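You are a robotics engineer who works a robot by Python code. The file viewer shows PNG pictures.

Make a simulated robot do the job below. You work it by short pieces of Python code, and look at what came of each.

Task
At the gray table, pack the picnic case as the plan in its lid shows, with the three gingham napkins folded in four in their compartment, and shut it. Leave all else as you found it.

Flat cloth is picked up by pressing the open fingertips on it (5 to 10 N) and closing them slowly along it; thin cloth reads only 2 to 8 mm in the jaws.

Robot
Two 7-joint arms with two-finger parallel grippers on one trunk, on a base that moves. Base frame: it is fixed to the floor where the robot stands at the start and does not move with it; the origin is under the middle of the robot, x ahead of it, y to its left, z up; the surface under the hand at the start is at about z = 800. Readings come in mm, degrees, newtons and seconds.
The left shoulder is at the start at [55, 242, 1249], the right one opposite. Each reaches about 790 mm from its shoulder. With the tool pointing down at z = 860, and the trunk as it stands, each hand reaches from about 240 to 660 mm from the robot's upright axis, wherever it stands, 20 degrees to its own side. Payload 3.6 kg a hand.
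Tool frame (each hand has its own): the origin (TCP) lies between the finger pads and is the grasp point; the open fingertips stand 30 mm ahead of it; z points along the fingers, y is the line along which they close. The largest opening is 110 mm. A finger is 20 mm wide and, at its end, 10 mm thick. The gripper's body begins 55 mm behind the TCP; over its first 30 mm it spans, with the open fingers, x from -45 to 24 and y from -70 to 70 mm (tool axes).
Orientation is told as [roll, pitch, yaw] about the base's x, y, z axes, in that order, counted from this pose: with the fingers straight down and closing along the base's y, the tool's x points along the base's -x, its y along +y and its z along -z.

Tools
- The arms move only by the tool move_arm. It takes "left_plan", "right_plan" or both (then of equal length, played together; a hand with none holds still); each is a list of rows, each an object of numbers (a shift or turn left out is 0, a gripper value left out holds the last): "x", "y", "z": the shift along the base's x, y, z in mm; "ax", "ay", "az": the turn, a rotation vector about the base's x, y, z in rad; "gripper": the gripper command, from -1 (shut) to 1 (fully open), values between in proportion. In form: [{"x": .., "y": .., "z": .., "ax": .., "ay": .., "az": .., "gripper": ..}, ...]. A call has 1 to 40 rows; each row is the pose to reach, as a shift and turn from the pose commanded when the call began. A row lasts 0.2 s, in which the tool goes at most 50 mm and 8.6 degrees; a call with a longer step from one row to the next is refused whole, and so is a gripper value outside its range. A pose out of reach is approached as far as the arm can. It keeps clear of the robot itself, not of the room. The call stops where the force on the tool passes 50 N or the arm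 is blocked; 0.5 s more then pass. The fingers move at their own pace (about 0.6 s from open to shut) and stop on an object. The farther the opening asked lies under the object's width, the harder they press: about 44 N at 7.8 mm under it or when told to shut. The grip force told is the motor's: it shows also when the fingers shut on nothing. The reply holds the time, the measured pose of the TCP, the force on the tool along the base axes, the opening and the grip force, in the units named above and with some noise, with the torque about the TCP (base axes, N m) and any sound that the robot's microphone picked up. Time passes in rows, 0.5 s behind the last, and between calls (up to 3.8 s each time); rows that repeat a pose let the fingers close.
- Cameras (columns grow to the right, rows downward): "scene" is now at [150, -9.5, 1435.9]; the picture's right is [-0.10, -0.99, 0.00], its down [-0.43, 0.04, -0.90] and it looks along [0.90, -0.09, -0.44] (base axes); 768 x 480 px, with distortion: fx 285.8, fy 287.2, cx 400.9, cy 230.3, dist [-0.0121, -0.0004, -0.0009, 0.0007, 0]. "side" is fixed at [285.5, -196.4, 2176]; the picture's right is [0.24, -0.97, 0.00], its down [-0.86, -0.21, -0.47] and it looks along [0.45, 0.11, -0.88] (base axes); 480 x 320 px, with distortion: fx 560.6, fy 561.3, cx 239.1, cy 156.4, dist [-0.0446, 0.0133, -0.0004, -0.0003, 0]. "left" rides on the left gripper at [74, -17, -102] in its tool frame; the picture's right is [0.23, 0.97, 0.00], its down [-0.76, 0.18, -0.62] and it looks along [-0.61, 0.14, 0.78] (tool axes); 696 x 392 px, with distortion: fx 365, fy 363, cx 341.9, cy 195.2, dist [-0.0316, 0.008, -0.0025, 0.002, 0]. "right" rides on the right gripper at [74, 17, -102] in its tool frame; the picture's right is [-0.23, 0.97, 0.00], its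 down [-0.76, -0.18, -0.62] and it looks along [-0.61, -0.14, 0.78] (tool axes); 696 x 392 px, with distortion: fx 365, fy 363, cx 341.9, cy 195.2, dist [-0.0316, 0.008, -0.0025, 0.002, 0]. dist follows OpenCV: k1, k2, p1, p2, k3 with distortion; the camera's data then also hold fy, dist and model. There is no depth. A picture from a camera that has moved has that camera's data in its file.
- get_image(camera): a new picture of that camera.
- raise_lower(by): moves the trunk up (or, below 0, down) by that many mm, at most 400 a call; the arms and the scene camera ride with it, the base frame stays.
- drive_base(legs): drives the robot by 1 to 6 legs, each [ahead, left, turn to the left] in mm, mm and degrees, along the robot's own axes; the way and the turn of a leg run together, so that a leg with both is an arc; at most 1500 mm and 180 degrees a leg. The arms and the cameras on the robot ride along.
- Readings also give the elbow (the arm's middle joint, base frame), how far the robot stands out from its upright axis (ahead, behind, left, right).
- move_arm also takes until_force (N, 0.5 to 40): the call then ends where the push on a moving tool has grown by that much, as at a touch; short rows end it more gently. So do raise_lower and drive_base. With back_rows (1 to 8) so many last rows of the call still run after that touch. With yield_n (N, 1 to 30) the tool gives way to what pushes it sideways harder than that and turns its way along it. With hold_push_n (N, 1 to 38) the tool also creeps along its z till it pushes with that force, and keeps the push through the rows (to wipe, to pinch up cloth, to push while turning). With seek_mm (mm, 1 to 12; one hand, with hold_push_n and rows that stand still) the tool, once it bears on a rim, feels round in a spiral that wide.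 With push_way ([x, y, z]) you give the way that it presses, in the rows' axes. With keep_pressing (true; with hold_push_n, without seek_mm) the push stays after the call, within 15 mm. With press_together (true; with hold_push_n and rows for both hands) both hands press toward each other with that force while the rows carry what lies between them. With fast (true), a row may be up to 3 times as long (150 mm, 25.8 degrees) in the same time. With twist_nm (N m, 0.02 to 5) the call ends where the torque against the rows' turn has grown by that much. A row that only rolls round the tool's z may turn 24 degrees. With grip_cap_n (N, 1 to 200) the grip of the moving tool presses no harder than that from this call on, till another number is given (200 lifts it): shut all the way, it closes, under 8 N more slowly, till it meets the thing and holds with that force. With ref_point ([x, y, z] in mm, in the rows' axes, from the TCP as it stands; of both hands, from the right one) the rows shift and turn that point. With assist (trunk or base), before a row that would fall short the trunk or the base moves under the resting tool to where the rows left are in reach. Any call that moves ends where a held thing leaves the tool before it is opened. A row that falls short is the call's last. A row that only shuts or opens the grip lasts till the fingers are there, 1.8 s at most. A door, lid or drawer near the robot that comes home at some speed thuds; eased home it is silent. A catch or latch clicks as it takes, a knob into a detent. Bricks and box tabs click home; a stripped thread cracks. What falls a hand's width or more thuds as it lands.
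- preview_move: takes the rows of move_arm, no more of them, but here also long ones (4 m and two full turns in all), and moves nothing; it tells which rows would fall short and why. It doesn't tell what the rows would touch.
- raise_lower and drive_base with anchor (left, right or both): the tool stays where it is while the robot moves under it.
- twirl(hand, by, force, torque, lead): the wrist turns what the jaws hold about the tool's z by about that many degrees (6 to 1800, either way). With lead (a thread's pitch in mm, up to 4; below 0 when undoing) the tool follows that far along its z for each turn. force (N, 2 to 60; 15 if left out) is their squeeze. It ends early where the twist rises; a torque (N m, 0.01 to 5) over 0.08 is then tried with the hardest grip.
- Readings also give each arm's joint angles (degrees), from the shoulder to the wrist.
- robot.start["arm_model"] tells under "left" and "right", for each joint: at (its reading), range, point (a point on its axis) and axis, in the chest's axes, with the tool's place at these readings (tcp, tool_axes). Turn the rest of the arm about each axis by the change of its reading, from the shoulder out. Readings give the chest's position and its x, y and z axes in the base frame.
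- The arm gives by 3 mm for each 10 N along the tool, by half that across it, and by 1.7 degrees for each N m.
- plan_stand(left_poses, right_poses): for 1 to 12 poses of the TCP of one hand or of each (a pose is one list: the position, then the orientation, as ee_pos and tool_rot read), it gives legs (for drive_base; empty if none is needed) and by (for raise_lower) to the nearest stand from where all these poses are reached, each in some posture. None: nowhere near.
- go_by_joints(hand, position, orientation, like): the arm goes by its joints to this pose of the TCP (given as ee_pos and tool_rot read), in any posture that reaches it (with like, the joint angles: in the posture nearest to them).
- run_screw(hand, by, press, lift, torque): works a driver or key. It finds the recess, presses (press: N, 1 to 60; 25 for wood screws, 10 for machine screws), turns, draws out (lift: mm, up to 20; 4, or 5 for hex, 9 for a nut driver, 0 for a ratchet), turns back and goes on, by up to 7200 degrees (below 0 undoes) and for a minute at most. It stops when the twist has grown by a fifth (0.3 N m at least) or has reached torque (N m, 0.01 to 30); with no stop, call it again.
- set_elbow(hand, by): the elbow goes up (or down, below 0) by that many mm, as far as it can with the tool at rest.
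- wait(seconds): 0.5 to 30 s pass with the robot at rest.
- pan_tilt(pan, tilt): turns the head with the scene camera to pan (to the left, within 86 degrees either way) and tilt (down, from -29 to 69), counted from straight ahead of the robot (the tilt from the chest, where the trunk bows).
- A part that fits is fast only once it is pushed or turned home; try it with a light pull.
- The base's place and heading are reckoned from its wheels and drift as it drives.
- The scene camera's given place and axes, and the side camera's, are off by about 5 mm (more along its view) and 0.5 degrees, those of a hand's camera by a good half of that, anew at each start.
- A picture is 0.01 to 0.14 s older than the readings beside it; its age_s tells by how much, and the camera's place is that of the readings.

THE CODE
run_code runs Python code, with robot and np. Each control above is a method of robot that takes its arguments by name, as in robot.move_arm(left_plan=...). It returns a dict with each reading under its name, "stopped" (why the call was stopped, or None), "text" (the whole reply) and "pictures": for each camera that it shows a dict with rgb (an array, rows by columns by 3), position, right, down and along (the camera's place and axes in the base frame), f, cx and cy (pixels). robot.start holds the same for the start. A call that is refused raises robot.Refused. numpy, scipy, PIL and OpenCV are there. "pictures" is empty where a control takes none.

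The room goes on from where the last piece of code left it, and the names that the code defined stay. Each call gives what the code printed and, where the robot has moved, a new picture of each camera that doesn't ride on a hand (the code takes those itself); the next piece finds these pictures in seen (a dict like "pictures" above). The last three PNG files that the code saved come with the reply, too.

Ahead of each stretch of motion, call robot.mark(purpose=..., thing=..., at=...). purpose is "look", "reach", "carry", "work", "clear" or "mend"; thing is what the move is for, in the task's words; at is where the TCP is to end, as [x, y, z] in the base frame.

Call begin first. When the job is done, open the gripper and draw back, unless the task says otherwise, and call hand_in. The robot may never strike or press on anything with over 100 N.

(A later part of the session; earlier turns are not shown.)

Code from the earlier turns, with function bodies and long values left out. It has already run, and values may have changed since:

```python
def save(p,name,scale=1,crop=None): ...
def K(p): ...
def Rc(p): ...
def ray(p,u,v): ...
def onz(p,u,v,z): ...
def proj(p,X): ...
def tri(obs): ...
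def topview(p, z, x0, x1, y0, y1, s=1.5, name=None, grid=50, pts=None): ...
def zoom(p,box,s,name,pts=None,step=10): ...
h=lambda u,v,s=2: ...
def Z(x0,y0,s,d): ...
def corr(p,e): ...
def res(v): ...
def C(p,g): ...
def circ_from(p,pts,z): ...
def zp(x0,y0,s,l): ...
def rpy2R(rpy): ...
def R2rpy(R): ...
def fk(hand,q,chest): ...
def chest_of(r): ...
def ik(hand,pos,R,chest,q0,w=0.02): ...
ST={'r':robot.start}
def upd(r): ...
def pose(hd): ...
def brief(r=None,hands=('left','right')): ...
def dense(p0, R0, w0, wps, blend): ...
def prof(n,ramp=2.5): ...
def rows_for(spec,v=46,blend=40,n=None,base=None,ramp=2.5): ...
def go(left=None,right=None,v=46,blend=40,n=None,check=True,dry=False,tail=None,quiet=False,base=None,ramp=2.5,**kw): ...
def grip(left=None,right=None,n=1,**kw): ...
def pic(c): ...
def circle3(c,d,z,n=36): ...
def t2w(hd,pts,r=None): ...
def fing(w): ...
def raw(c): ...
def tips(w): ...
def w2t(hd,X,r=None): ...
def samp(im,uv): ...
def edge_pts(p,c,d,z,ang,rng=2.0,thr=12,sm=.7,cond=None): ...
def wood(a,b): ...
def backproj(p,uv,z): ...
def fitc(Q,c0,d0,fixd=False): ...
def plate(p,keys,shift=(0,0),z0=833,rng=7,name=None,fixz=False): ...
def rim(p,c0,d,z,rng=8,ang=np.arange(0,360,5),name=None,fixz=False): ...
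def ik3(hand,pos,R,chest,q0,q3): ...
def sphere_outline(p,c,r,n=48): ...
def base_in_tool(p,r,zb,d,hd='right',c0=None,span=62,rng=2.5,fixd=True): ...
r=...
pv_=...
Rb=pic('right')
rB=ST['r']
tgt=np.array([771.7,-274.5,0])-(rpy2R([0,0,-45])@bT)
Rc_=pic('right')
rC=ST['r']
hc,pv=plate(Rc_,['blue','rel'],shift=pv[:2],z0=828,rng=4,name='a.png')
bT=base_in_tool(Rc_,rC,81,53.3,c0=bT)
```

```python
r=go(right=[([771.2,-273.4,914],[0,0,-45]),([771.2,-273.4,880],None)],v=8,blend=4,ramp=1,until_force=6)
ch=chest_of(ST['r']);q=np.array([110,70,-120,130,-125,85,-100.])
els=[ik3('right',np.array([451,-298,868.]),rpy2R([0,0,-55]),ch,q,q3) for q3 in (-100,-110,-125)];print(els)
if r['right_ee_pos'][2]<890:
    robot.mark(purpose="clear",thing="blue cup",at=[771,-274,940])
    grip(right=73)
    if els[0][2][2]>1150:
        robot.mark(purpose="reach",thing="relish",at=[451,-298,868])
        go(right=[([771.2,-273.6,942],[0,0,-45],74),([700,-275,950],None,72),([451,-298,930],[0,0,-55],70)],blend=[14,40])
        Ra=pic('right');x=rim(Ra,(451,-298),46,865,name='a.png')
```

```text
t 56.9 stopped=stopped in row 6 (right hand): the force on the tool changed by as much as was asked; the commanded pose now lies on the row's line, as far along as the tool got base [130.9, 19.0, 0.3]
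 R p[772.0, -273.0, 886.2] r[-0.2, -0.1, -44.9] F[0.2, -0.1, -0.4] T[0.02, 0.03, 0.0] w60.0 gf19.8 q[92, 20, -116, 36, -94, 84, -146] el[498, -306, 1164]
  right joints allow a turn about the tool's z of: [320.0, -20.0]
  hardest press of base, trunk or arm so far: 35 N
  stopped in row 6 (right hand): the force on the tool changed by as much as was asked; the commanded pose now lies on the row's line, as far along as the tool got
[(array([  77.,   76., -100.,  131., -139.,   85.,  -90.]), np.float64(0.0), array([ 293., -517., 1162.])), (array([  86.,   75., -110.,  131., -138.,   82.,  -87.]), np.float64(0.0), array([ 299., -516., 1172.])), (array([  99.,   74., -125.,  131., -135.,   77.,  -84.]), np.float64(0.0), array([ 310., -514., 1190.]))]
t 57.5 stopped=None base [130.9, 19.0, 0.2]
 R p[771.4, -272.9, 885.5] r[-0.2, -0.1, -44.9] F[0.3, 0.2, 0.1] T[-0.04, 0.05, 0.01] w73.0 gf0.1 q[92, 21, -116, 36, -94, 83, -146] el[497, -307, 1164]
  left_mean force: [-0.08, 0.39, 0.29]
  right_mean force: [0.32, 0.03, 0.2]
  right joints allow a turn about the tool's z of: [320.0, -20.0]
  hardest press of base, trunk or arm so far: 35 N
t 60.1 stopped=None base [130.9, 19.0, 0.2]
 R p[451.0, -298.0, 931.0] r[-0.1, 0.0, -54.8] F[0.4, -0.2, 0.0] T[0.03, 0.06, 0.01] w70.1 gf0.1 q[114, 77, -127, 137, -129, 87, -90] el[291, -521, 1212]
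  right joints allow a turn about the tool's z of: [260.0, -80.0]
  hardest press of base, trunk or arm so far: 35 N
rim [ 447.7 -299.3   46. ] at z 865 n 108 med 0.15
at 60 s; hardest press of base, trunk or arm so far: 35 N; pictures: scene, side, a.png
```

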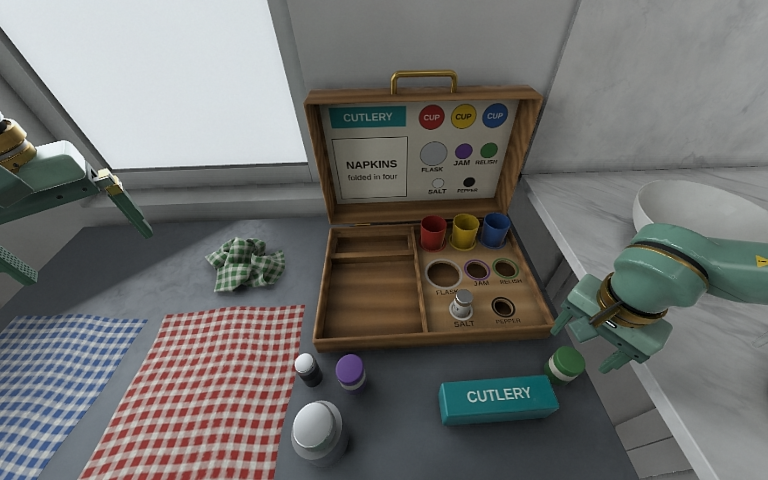

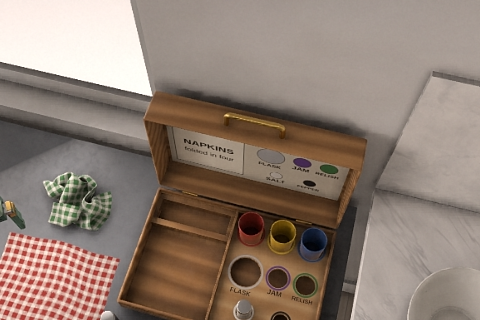

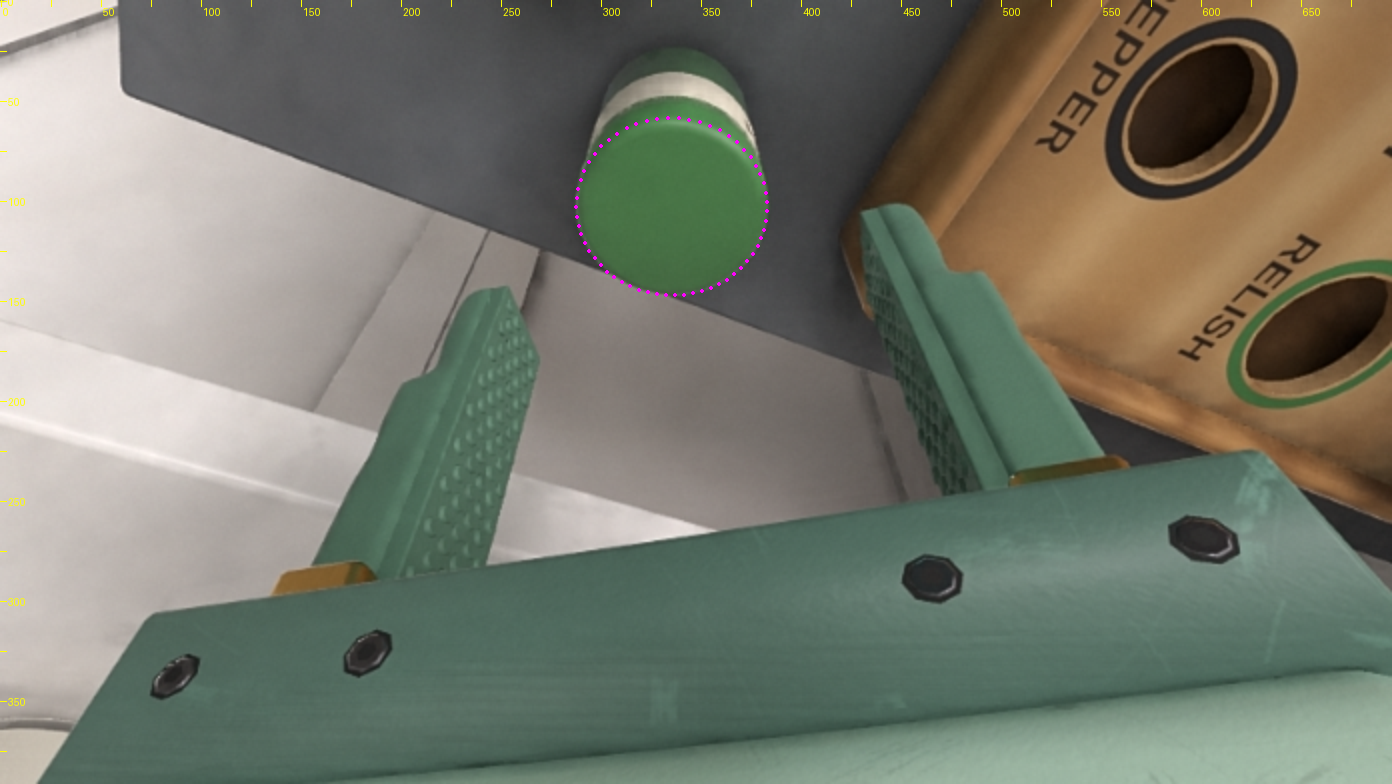

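```python
go(right=[([447.7,-299.3,900],[0,0,-55],68),([447.7,-299.3,869],None,64)],v=30,blend=12,quiet=True)
grip(right=0,grip_cap_n=25)
Rb=pic('right');rB=ST['r'];bT=base_in_tool(Rb,rB,70,45,fixd=False);x=rim(Rb,(447.7,-299.3),46,865,rng=3);tT=w2t('right',np.r_[x[:2],865]);print(tT)
robot.mark(purpose="carry",thing="relish",at=[676.5,-276.5,876])
tgt=np.array([676.5,-276.5,0])-(rpy2R([0,0,-55])@tT)
go(right=[([447.7,-299.3,940],[0,0,-55]),([tgt[0],tgt[1],938],None),([tgt[0],tgt[1],911],None)],blend=[30,25])
Rc_=pic('right');rC=ST['r']
hc,pv=plate(Rc_,['rel','jam','pep'],shift=pv[:2],z0=828,rng=4,name='a.png')
bT=base_in_tool(Rc_,rC,70,45,c0=tT,fixd=False);print(t2w('right',bT).round(1),t2w('right',tT).round(1))
```

```text
t 62.9 stopped=None base [130.9, 19.0, 0.2]
 R p[447.8, -299.8, 868.4] r[-0.1, 0.4, -55.2] F[-0.6, -0.1, 1.4] T[-0.01, 0.02, 0.01] w45.9 gf22.0 q[101, 74, -127, 132, -134, 76, -84] el[307, -516, 1191]
  left_mean force: [-0.25, -0.02, 0.32]
  right_mean force: [0.1, 0.16, 0.43]
  right joints allow a turn about the tool's z of: [260.0, -90.0]
  hardest press of base, trunk or arm so far: 35 N
base in tool [-1.5 -0.2 70. ] d 46.4 n 36 med 0.07
rim [ 447.  -298.9   45.6] at z 865 n 104 med 0.19
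[ 1.20715606 -0.10453273  3.40869817]
t 65.0 stopped=None base [130.8, 19.0, 0.2]
 R p[678.0, -277.6, 911.0] r[0.1, -0.3, -55.0] F[0.3, 0.3, -1.4] T[-0.04, 0.04, 0.01] w45.9 gf21.9 q[99, 44, -112, 82, -110, 82, -111] el[443, -417, 1200]
  right joints allow a turn about the tool's z of: [310.0, -60.0]
  hardest press of base, trunk or arm so far: 35 N
plate shift [ -3.51  -5.63 828.22  -0.  ] centre [ 675.2 -275.8] {'rel': 77, 'jam': 26, 'pep': 0} med 0.09
base in tool [-0.5  0.1 70. ] d 45.7 n 42 med 0.06
[[ 678.7 -278.2  841. ]] [[ 677.2 -276.7  907.6]]
at 65 s; hardest press of base, trunk or arm so far: 35 N; pictures: scene, side, a.png
```

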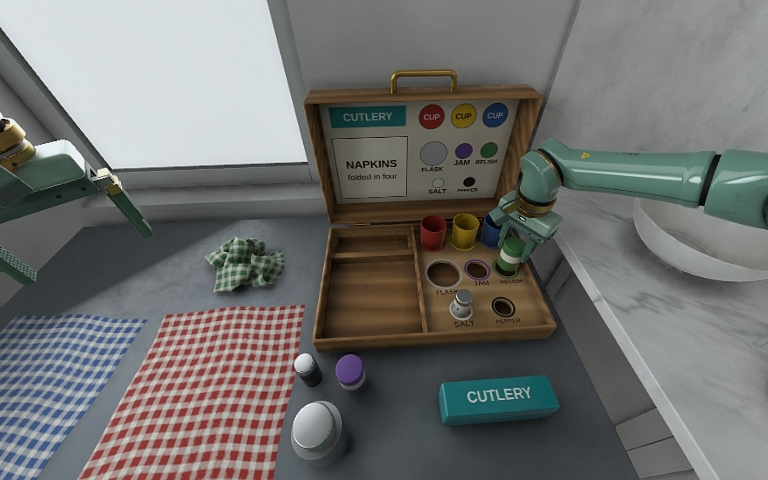

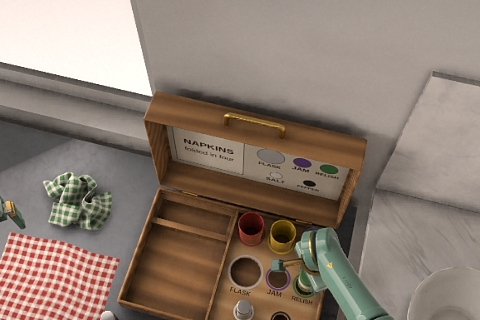

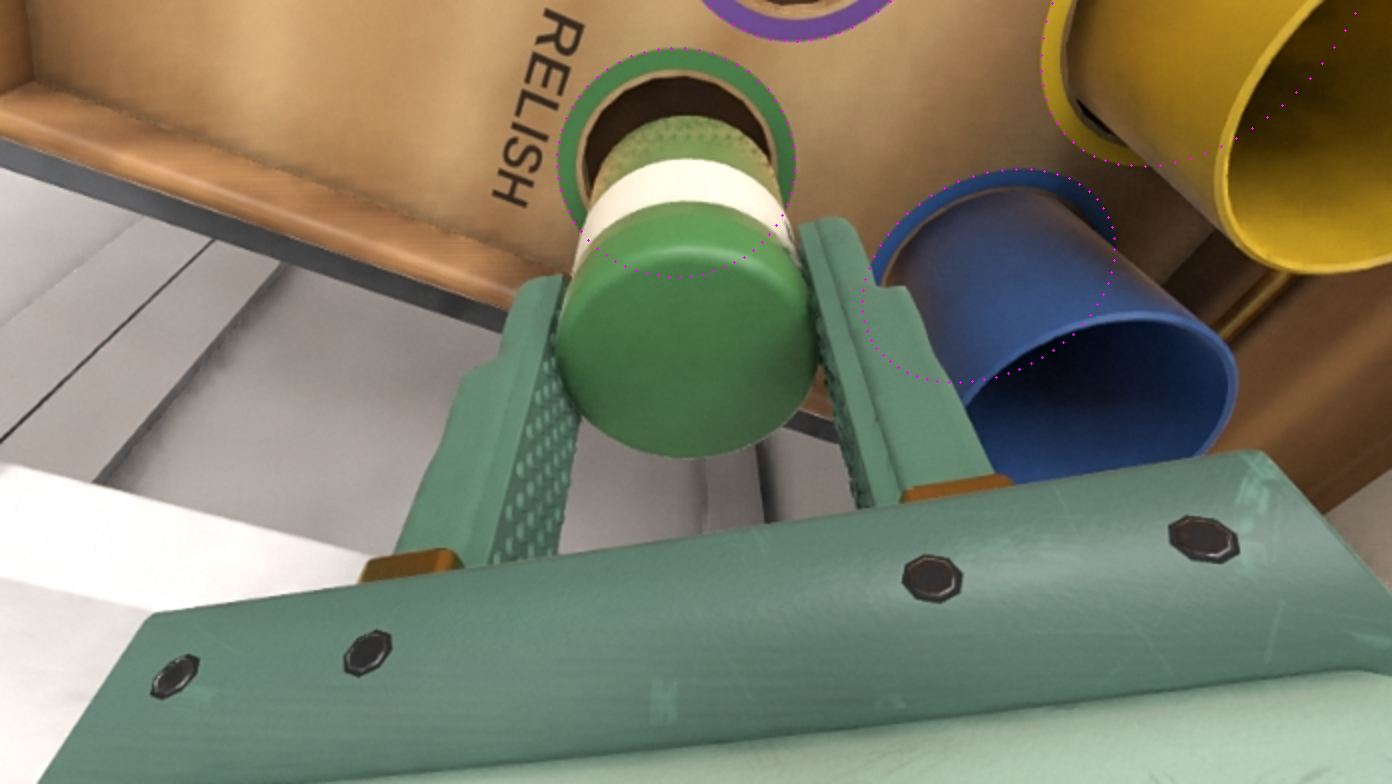

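```python
r=go(right=[([675.5,-276.0,905],[0,0,-55]),([675.5,-276.0,869],None)],v=8,blend=3,ramp=1,until_force=6)
save(pic('right'),'a.png',1.3)
if r['right_ee_pos'][2]<879:
    robot.mark(purpose="clear",thing="relish",at=[675.5,-276,935])
    grip(right=58)
    robot.mark(purpose="reach",thing="jam",at=[470,76,869])
    go(right=[([675.5,-276,945],[0,0,-55],60),([520,0,945],None,68),([470,76,930],[0,0,-50],68)],blend=[25,50])
    Ra=pic('right');x=rim(Ra,(470,76),46,865,name='b.png')
```

```text
t 67.4 stopped=stopped in row 6 (right hand): the force on the tool changed by as much as was asked; the commanded pose now lies on the row's line, as far along as the tool got base [130.9, 19.0, 0.3]
 R p[674.4, -275.4, 875.5] r[0.3, 0.1, -55.0] F[0.0, 0.1, -0.7] T[-0.01, 0.06, 0.0] w45.9 gf22.0 q[95, 43, -112, 80, -110, 78, -110] el[446, -413, 1180]
  right joints allow a turn about the tool's z of: [310.0, -60.0]
  hardest press of base, trunk or arm so far: 35 N
  stopped in row 6 (right hand): the force on the tool changed by as much as was asked; the commanded pose now lies on the row's line, as far along as the tool got
t 67.7 stopped=None base [130.9, 19.0, 0.2]
 R p[674.9, -275.4, 875.0] r[0.2, 0.1, -55.1] F[0.3, -0.1, -0.2] T[0.02, 0.04, 0.01] w57.9 gf0.0 q[95, 43, -112, 80, -110, 78, -110] el[446, -413, 1180]
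  left_mean force: [-0.13, 0.13, 0.22]
  right_mean force: [0.2, -0.01, -0.37]
  right joints allow a turn about the tool's z of: [310.0, -60.0]
  hardest press of base, trunk or arm so far: 35 N
t 70.8 stopped=None base [130.9, 19.0, 0.2]
 R p[470.0, 76.5, 930.5] r[-0.1, -0.2, -49.8] F[0.5, 0.1, -0.1] T[-0.01, 0.06, 0.01] w69.0 gf0.0 q[97, 1, -104, 105, -122, 91, -53] el[511, -200, 1192]
  right joints allow a turn about the tool's z of: [250.0, -120.0]
  hardest press of base, trunk or arm so far: 35 N
rim [470.6  75.7  45.6] at z 865 n 110 med 0.17
at 71 s; hardest press of base, trunk or arm so far: 35 N; pictures: scene, side, a.png, b.png
```

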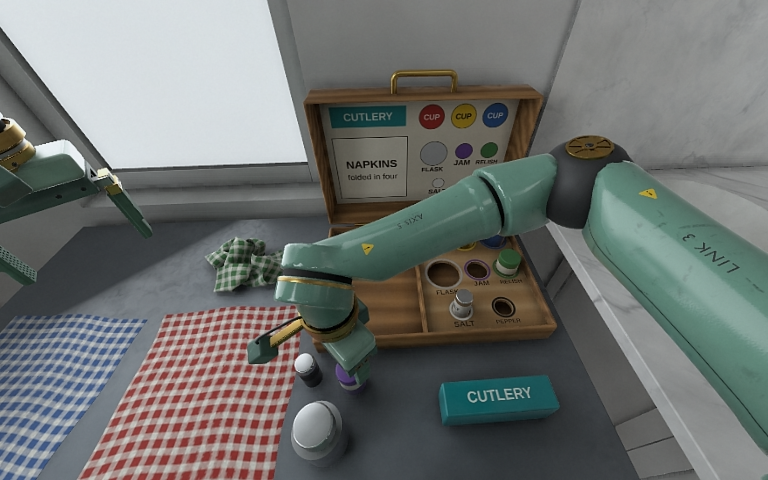

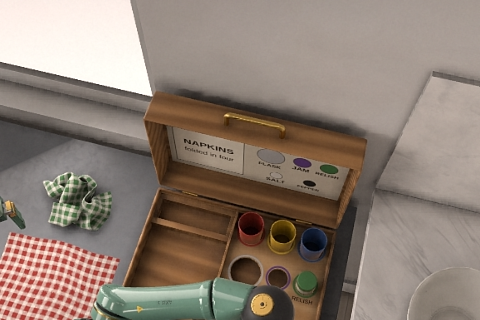

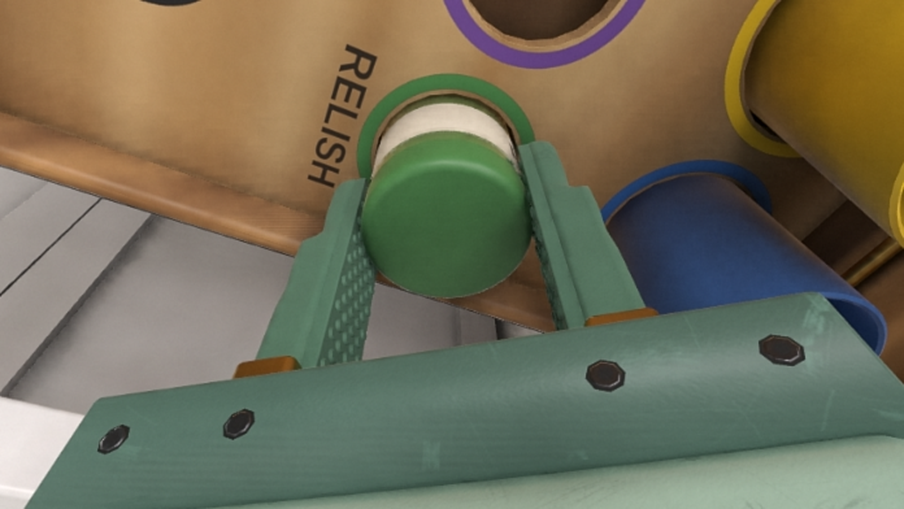

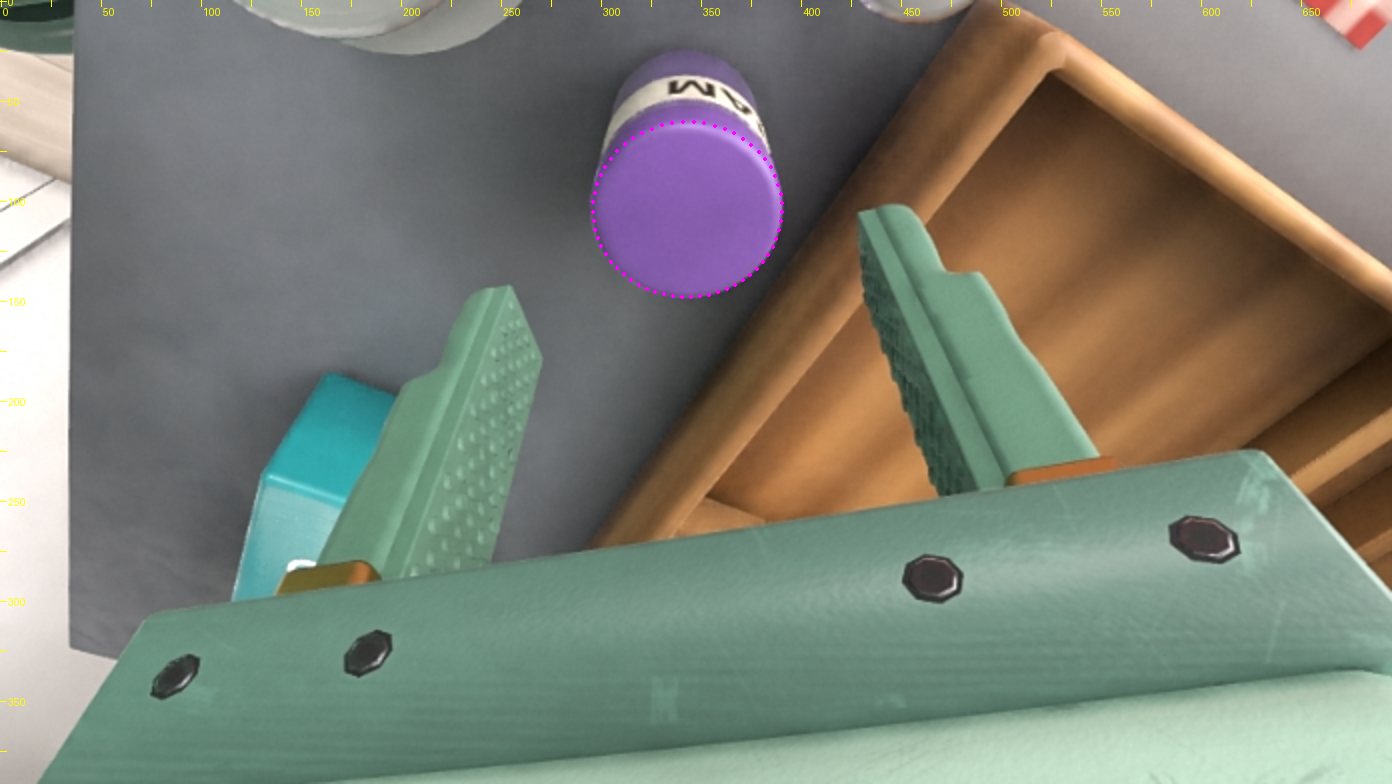

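```python
go(right=[([471,75.3,900],[0,0,-50],66),([471,75.3,869],None,64)],v=30,blend=12,quiet=True)
grip(right=0,grip_cap_n=25)
Rb=pic('right');rB=ST['r'];x=rim(Rb,(471,75.3),46,865,rng=3);tT=w2t('right',np.r_[x[:2],865]);print(tT)
robot.mark(purpose="carry",thing="jam",at=[677,-208,876])
tgt=np.array([677,-208,0])-(rpy2R([0,0,-50])@tT)
go(right=[([471,75.3,950],[0,0,-50]),([tgt[0],tgt[1],968],None),([tgt[0],tgt[1],911],None)],blend=[35,35])
Rc_=pic('right');rC=ST['r']
hc,pv=plate(Rc_,['jam','flask','rel','pep'],shift=pv[:2],z0=828,rng=4,name='a.png')
bT=base_in_tool(Rc_,rC,70,45.7,c0=tT,fixd=False);print(t2w('right',bT).round(1),t2w('right',tT).round(1))
```

```text
t 73.5 stopped=None base [130.9, 19.0, 0.2]
 R p[470.9, 74.7, 869.6] r[-0.1, 0.3, -49.8] F[-0.2, -1.1, 1.4] T[0.04, 0.05, 0.01] w45.6 gf26.1 q[90, 0, -110, 101, -126, 86, -52] el[507, -197, 1153]
  left_mean force: [-0.11, 0.2, 0.34]
  right_mean force: [0.44, -0.24, 0.75]
  right joints allow a turn about the tool's z of: [250.0, -130.0]
  hardest press of base, trunk or arm so far: 35 N
rim [469.5  77.   45.8] at z 865 n 107 med 0.18
[2.57777779 0.41664813 4.61284023]
t 76.7 stopped=None base [130.9, 19.0, 0.2]
 R p[678.7, -210.5, 910.1] r[0.1, 0.0, -50.3] F[0.4, 0.1, -1.5] T[-0.02, 0.05, 0.01] w45.6 gf26.2 q[99, 36, -111, 82, -110, 83, -108] el[467, -384, 1198]
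  right joints allow a turn about the tool's z of: [300.0, -60.0]
  hardest press of base, trunk or arm so far: 35 N
plate shift [-3.0700e+00 -5.6900e+00  8.2845e+02  1.0000e-01] centre [ 677.2 -208. ] {'jam': 75, 'flask': 25, 'rel': 30, 'pep': 96} med 0.15
base in tool [ 0.9 -0.3 70. ] d 45.5 n 42 med 0.04
[[ 678.  -209.9  840.1]] [[ 677.4 -208.2  905.5]]
at 77 s; hardest press of base, trunk or arm so far: 35 N; pictures: scene, side, a.png
```

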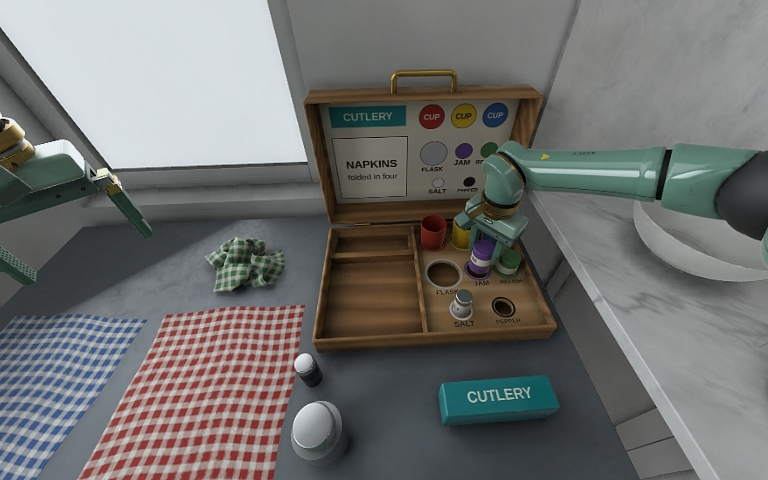

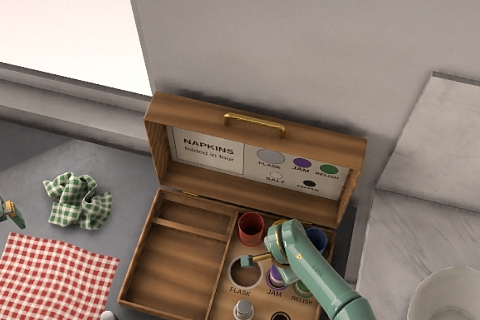

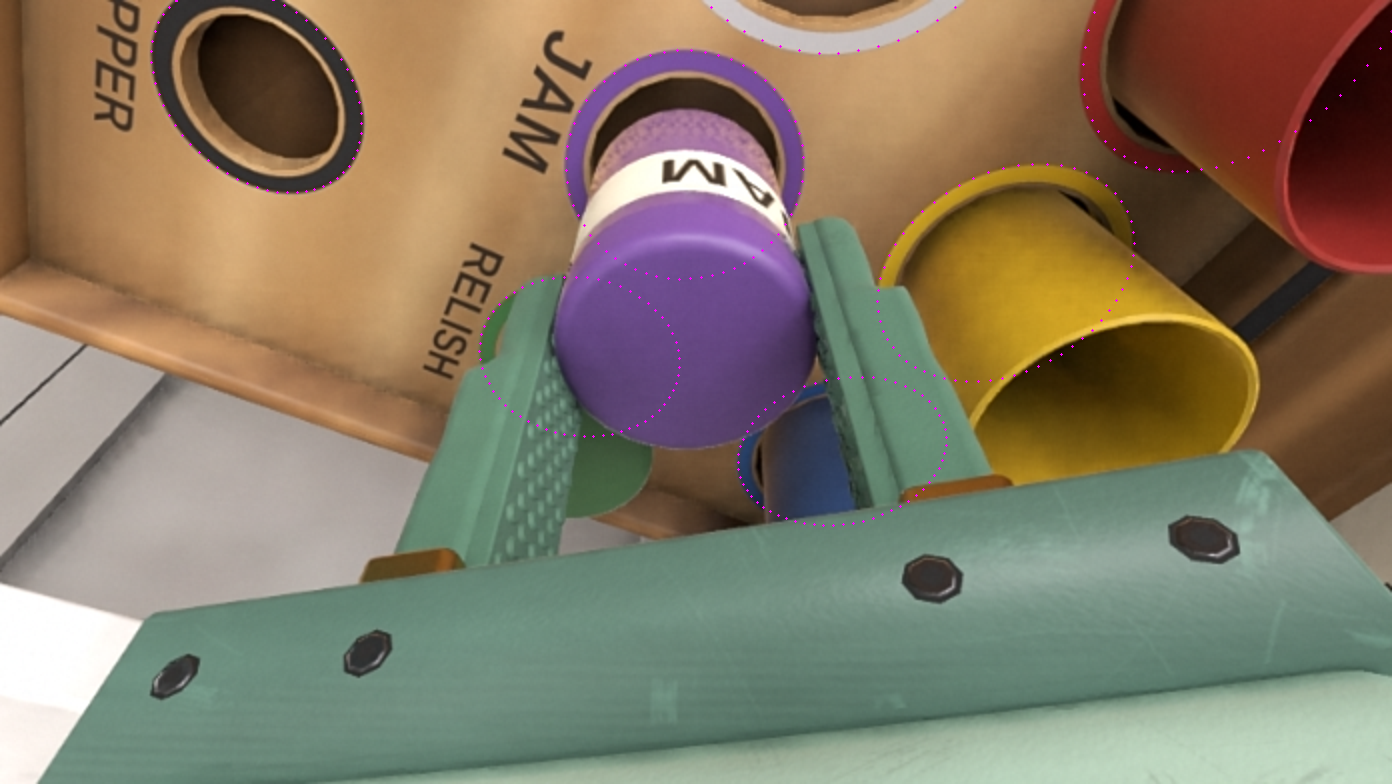

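```python
r=go(right=[([678.1,-209.1,904],[0,0,-50]),([678.1,-209.1,869],None)],v=8,blend=3,ramp=1,until_force=6)
if r['right_ee_pos'][2]<879:
    robot.mark(purpose="clear",thing="jam",at=[678,-209,935])
    grip(right=58)
    for yw in (-40,-55):
        go(right=[([678,-209,945],[0,0,-50],60),([480,40,955],None,90),([388,117,945],[0,0,yw],92),([386,118,880],None,92),([388,117,940],None,92),([500,40,970],None,92)],blend=[25,50,3,3,3],dry=True)
```

```text
t 78.9 stopped=stopped in row 6 (right hand): the force on the tool changed by as much as was asked; the commanded pose now lies on the row's line, as far along as the tool got base [130.9, 19.0, 0.3]
 R p[678.6, -209.3, 876.7] r[0.0, 0.0, -49.9] F[0.0, 0.3, -0.8] T[-0.05, -0.02, 0.01] w45.6 gf25.8 q[95, 35, -111, 80, -110, 79, -108] el[470, -377, 1179]
  right joints allow a turn about the tool's z of: [300.0, -60.0]
  hardest press of base, trunk or arm so far: 35 N
  stopped in row 6 (right hand): the force on the tool changed by as much as was asked; the commanded pose now lies on the row's line, as far along as the tool got
t 79.8 stopped=None base [130.9, 19.0, 0.2]
 R p[677.3, -208.7, 876.7] r[0.0, 0.0, -49.8] F[0.0, 0.1, 0.1] T[-0.02, 0.0, 0.01] w57.6 gf0.1 q[95, 35, -112, 80, -111, 79, -107] el[470, -377, 1179]
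  left_mean force: [-0.06, 0.4, 0.0]
  right_mean force: [0.06, -0.01, -0.03]
  right joints allow a turn about the tool's z of: [300.0, -60.0]
  hardest press of base, trunk or arm so far: 35 N
19 rows: every row is in reach
19 rows: every row is in reach
at 80 s; hardest press of base, trunk or arm so far: 35 N; pictures: scene, side
```

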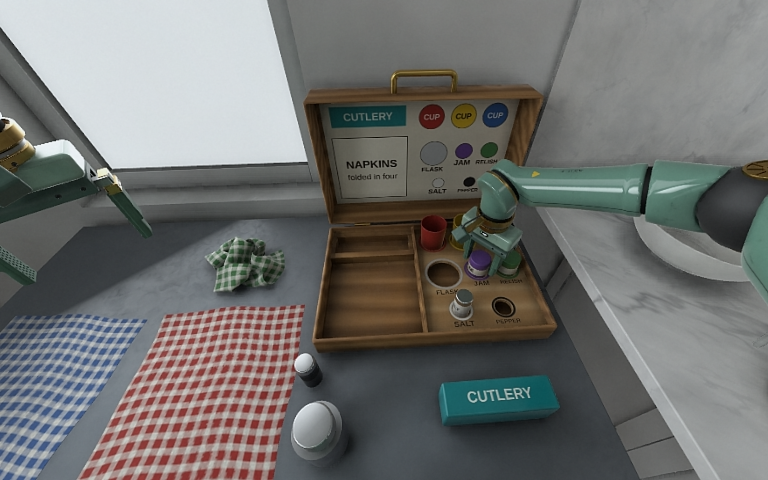

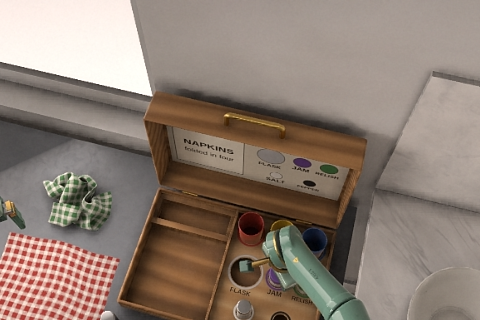

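```python
robot.mark(purpose="reach",thing="flask",at=[386,118,876])
go(right=[([677.5,-208.8,950],[0,0,-50],60),([480,40,960],None,90),([388,117,945],[0,0,-45],92)],blend=[25,50])
Ra=pic('right');x=rim(Ra,(386,118),70,879,name='a.png');x2=rim(Ra,(386,118),52,903)
```

```text
t 83.0 stopped=None base [130.9, 19.0, 0.2]
 R p[387.8, 117.5, 945.0] r[0.0, -0.4, -45.2] F[0.2, 0.1, -0.1] T[-0.01, 0.03, 0.0] w91.7 gf0.1 q[98, -10, -103, 110, -122, 93, -43] el[501, -140, 1198]
  right joints allow a turn about the tool's z of: [230.0, -30.0]
  hardest press of base, trunk or arm so far: 35 N
rim [392.8 111.3  70.2] at z 879 n 52 med 0.37
rim [386.7 117.4  51.7] at z 903 n 109 med 0.22
at 83 s; hardest press of base, trunk or arm so far: 35 N; pictures: scene, side, a.png
```

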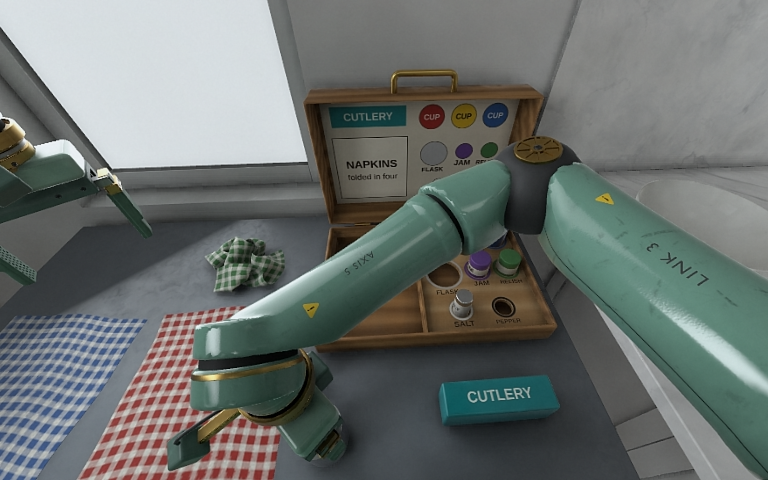

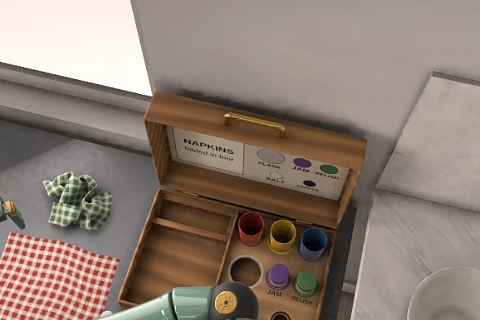

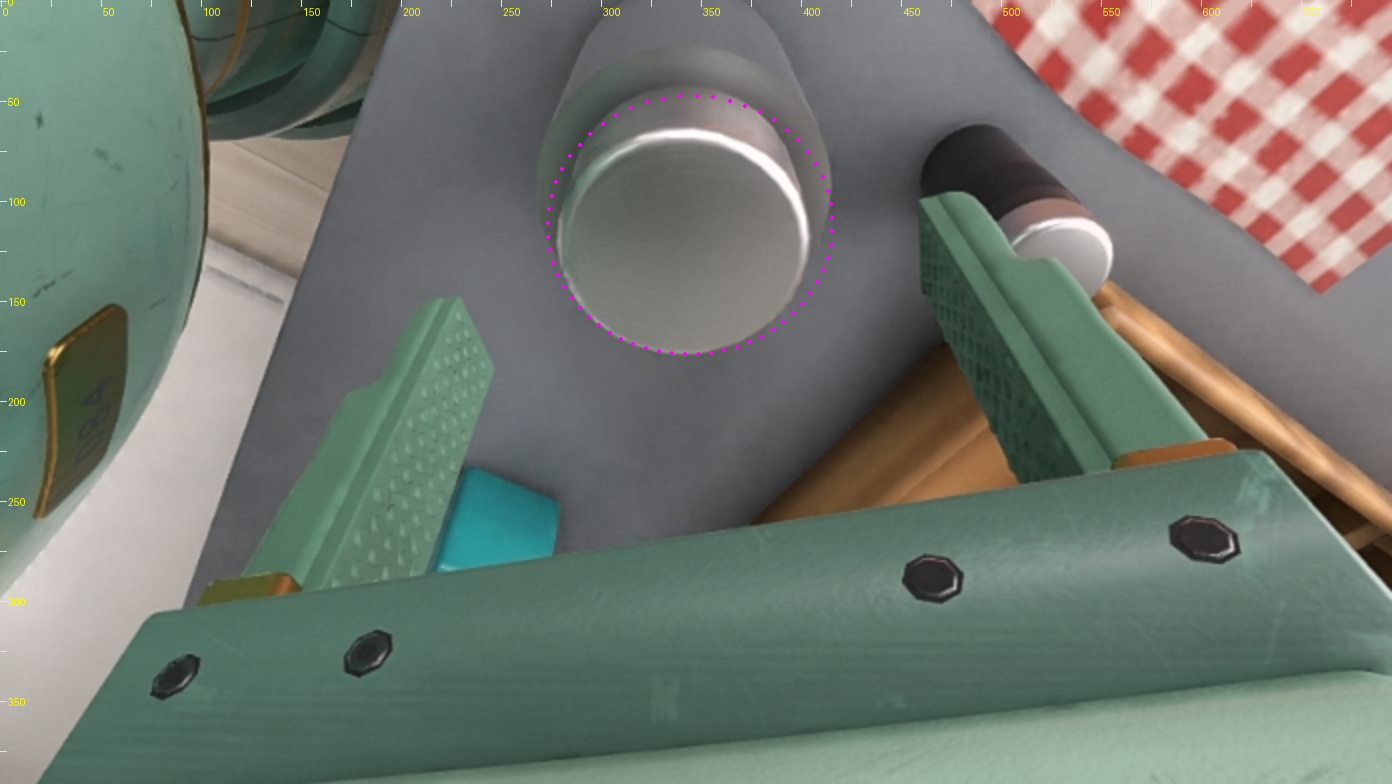

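```python
go(right=[([386.7,117.4,910],[0,0,-45],92),([386.7,117.4,872],None,88)],v=30,blend=12,quiet=True)
grip(right=0,grip_cap_n=40)
Rb=pic('right');rB=ST['r'];bT=base_in_tool(Rb,rB,73,70,fixd=False);x=rim(Rb,(386.7,117.4),52,903,rng=3);tT=w2t('right',np.r_[x[:2],903]);print(tT)
robot.mark(purpose="carry",thing="flask",at=[674,-128,879])
tgt=np.array([674,-127.9,0])
go(right=[([388,116,945],[0,0,-45]),([tgt[0],tgt[1],945],None),([tgt[0],tgt[1],914],None)],blend=[30,25])
Rc_=pic('right');rC=ST['r']
hc,pv=plate(Rc_,['flask','pep','salt'],shift=pv[:2],z0=828,rng=4,name='a.png')
bT=base_in_tool(Rc_,rC,73,70,c0=tT,fixd=False);print(t2w('right',bT).round(1),t2w('right',tT).round(1))
```

```text
t 85.1 stopped=None base [130.9, 19.0, 0.3]
 R p[387.4, 116.8, 872.4] r[-0.1, 0.5, -44.8] F[-0.1, 1.5, 0.9] T[-0.01, 0.0, 0.01] w70.7 gf43.5 q[89, -10, -111, 105, -129, 88, -42] el[496, -139, 1149]
  left_mean force: [-0.11, 0.24, 0.36]
  right_mean force: [0.39, 0.0, 0.64]
  right joints allow a turn about the tool's z of: [240.0, -50.0]
  hardest press of base, trunk or arm so far: 35 N
base in tool [-0.5 -0.3 73. ] d 72.7 n 32 med 0.13
rim [386.9 118.   52.6] at z 903 n 57 med 0.39
[  1.4766106    0.46437833 -30.5891361 ]
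t 88.1 stopped=None base [130.9, 19.0, 0.2]
 R p[674.3, -128.5, 913.4] r[0.0, -0.3, -45.1] F[0.0, -0.2, -3.0] T[0.01, 0.0, 0.01] w70.7 gf44.1 q[99, 26, -112, 82, -109, 83, -104] el[492, -332, 1201]
  right joints allow a turn about the tool's z of: [300.0, -70.0]
  hardest press of base, trunk or arm so far: 35 N
plate shift [-2.6100e+00 -6.1000e+00  8.2898e+02  3.0000e-02] centre [ 674.4 -128.3] {'flask': 53, 'pep': 120, 'salt': 40} med 0.25
base in tool [ 0.8 -0.1 73. ] d 71.3 n 42 med 0.02
[[ 673.9 -128.3  840.4]] [[ 673.5 -127.   944. ]]
at 88 s; hardest press of base, trunk or arm so far: 35 N; pictures: scene, side, a.png
```

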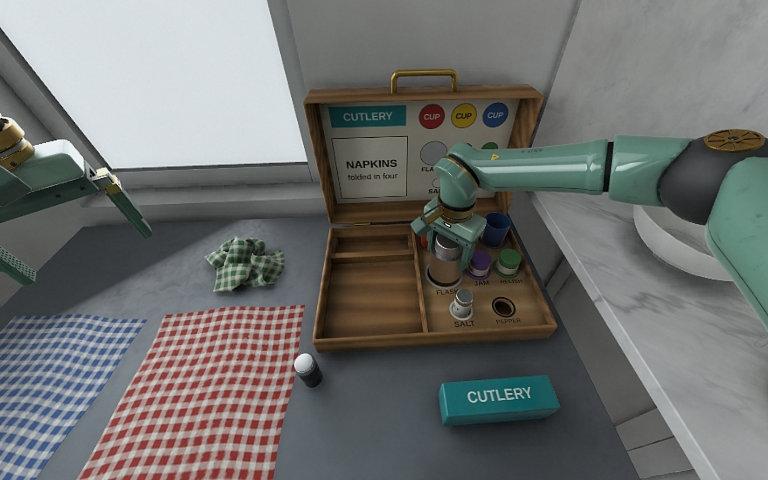

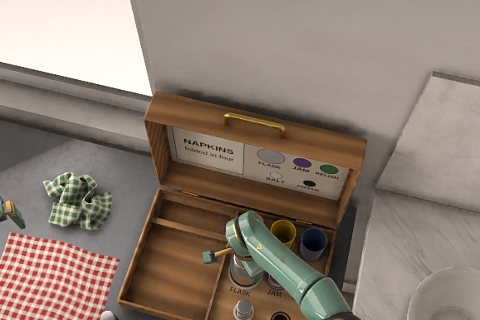

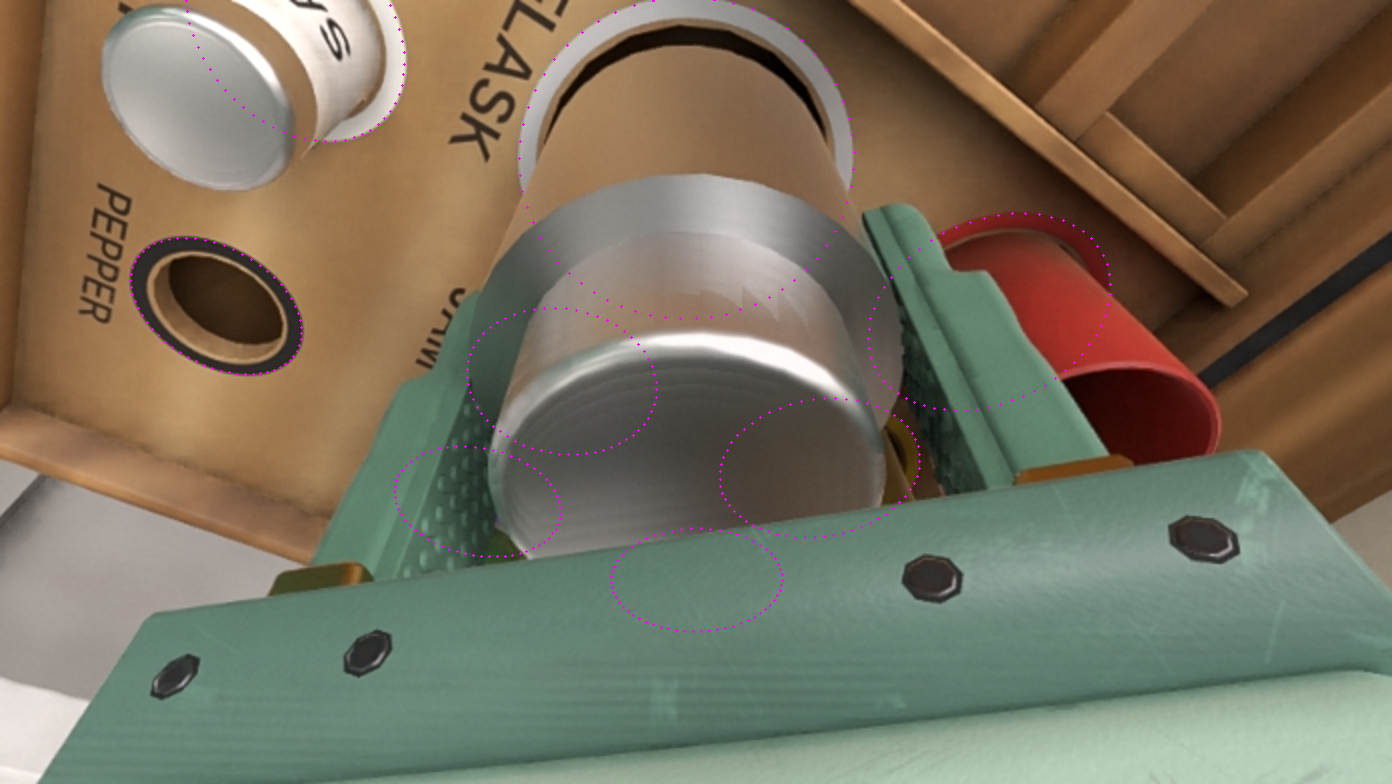

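```python
r=go(right=[([674.7,-128.6,906],[0,0,-45]),([674.7,-128.6,872],None)],v=8,blend=3,ramp=1,until_force=8)
if r['right_ee_pos'][2]<883:
    robot.mark(purpose="clear",thing="flask",at=[674.5,-128.6,955])
    grip(right=84)
    robot.mark(purpose="reach",thing="pepper",at=[483,152,868])
    go(right=[([674.5,-128.6,965],[0,0,-45],84),([560,50,955],None,60),([483,152,932],[0,0,-35],56)],blend=[22,50])
    Ra=pic('right');x=rim(Ra,(483,152),32,872,name='a.png');bT=base_in_tool(Ra,ST['r'],ST['r']['right_ee_pos'][2]-799,34,c0=w2t('right',np.r_[x[:2],799]),fixd=False);print(t2w('right',bT))
```

```text
t 90.5 stopped=stopped in row 6 (right hand): the force on the tool changed by as much as was asked; the commanded pose now lies on the row's line, as far along as the tool got base [130.9, 19.0, 0.2]
 R p[674.3, -127.1, 879.9] r[0.3, 0.0, -45.1] F[0.7, -0.4, -0.5] T[0.04, 0.07, 0.01] w70.7 gf44.2 q[95, 24, -112, 79, -110, 79, -103] el[493, -327, 1180]
  right joints allow a turn about the tool's z of: [300.0, -70.0]
  hardest press of base, trunk or arm so far: 35 N
  stopped in row 6 (right hand): the force on the tool changed by as much as was asked; the commanded pose now lies on the row's line, as far along as the tool got
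t 91.2 stopped=None base [130.9, 19.0, 0.2]
 R p[674.1, -127.9, 879.6] r[0.3, 0.1, -45.1] F[0.2, -0.3, -0.2] T[0.03, 0.03, 0.01] w83.8 gf0.1 q[95, 25, -112, 79, -110, 79, -103] el[493, -327, 1180]
  left_mean force: [-0.09, 0.19, 0.1]
  right_mean force: [0.38, -0.09, -0.03]
  right joints allow a turn about the tool's z of: [300.0, -70.0]
  hardest press of base, trunk or arm so far: 35 N
t 94.0 stopped=None base [130.9, 19.0, 0.2]
 R p[483.6, 151.7, 932.0] r[-0.2, -0.1, -35.2] F[0.3, 0.1, 0.1] T[-0.02, 0.03, 0.01] w56.8 gf0.0 q[99, -13, -106, 87, -113, 88, -72] el[497, -126, 1203]
  right joints allow a turn about the tool's z of: [270.0, -100.0]
  hardest press of base, trunk or arm so far: 35 N
rim [483.2 151.7  32.4] at z 872 n 120 med 0.08
base in tool [ -1.2  -0.3 133. ] d 33.8 n 42 med 0.06
[[484.35902352 150.24481358 798.99913053]]
at 94 s; hardest press of base, trunk or arm so far: 35 N; pictures: scene, side, a.png
```

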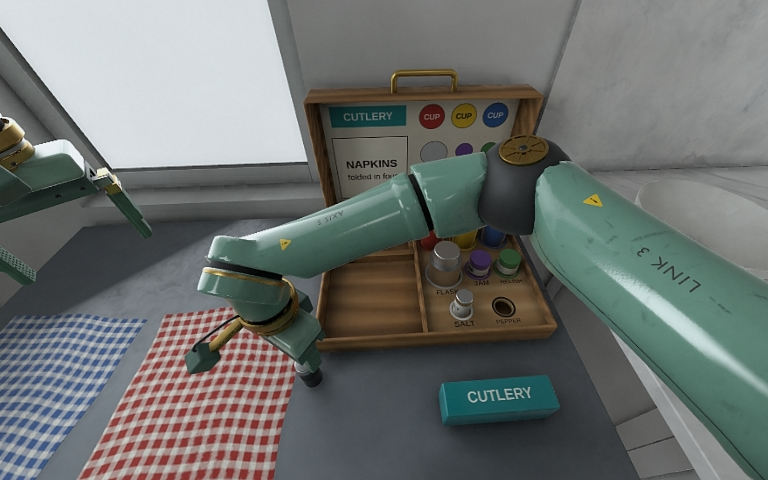

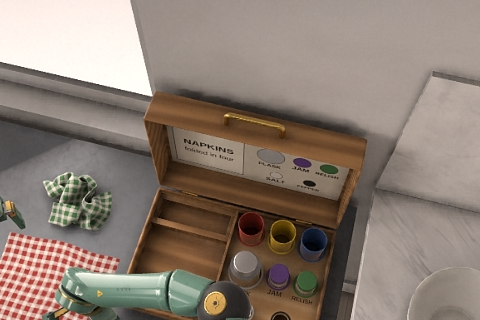

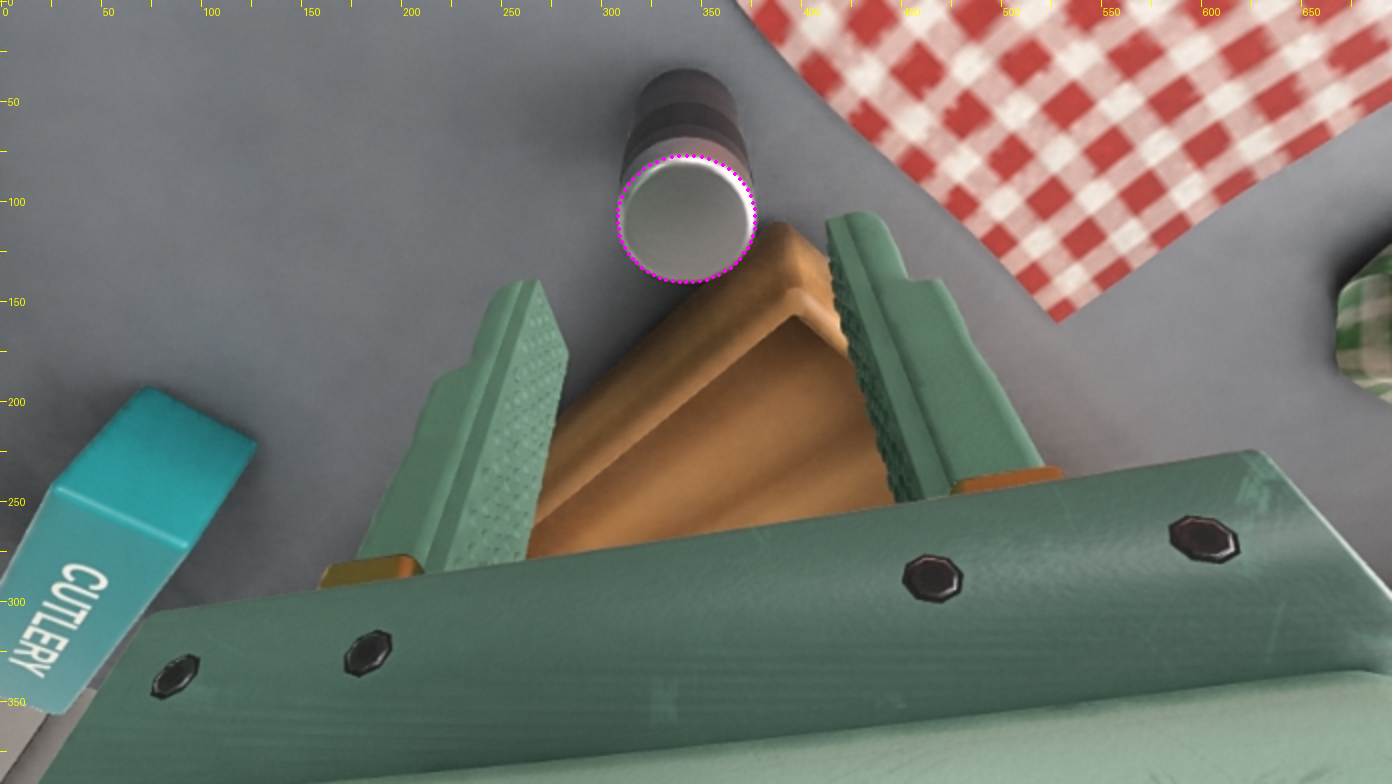

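```python
go(right=[([483.6,151,900],[0,0,-35],55),([483.6,151,868],None,52)],v=30,blend=12,quiet=True)
grip(right=0,grip_cap_n=22)
Rb=pic('right');rB=ST['r'];bT=base_in_tool(Rb,rB,69,34,fixd=False)
robot.mark(purpose="carry",thing="pepper",at=[576.6,-236.2,875])
tgt=np.array([576.6,-236.2,0])-rpy2R([0,0,-35])@np.r_[bT[0]+1,0,0]
go(right=[([483.6,151,945],[0,0,-35]),([525,-170,955],None),([tgt[0],tgt[1],945],None),([tgt[0],tgt[1],910],None)],blend=[30,60,22])
Rc_=pic('right');rC=ST['r']
hc,pv=plate(Rc_,['pep','jam','rel'],shift=pv[:2],z0=828,rng=4,name='a.png',fixz=True)
bT=base_in_tool(Rc_,rC,69,34,c0=bT,fixd=False);print(t2w('right',bT).round(1))
```

```text
t 96.6 stopped=None base [130.9, 19.0, 0.2]
 R p[482.8, 151.4, 868.7] r[0.0, 0.2, -34.7] F[0.5, -0.2, 1.3] T[-0.04, 0.02, 0.01] w33.1 gf21.0 q[91, -14, -111, 82, -118, 83, -71] el[492, -121, 1158]
  left_mean force: [-0.31, 0.15, 0.04]
  right_mean force: [0.3, 0.07, 0.52]
  right joints allow a turn about the tool's z of: [260.0, -100.0]
  hardest press of base, trunk or arm so far: 35 N
base in tool [-0.2 -0.2 69. ] d 33.4 n 42 med 0.04
t 99.6 stopped=None base [130.9, 19.0, 0.2]
 R p[577.4, -236.8, 909.6] r[0.0, 0.1, -35.2] F[0.1, 0.1, -0.4] T[-0.02, 0.01, 0.01] w33.1 gf20.8 q[106, 50, -121, 110, -115, 78, -108] el[417, -446, 1220]
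  right joints allow a turn about the tool's z of: [310.0, -70.0]
  hardest press of base, trunk or arm so far: 35 N
plate shift [-3.7600e+00 -4.3600e+00  8.2895e+02 -1.3000e-01] centre [ 575.8 -234.8] {'pep': 91, 'jam': 59, 'rel': 22} med 0.16
base in tool [-1.1 -0.1 69. ] d 34.1 n 42 med 0.03
[[ 578.2 -237.4  840.6]]
at 100 s; hardest press of base, trunk or arm so far: 35 N; pictures: scene, side, a.png
```

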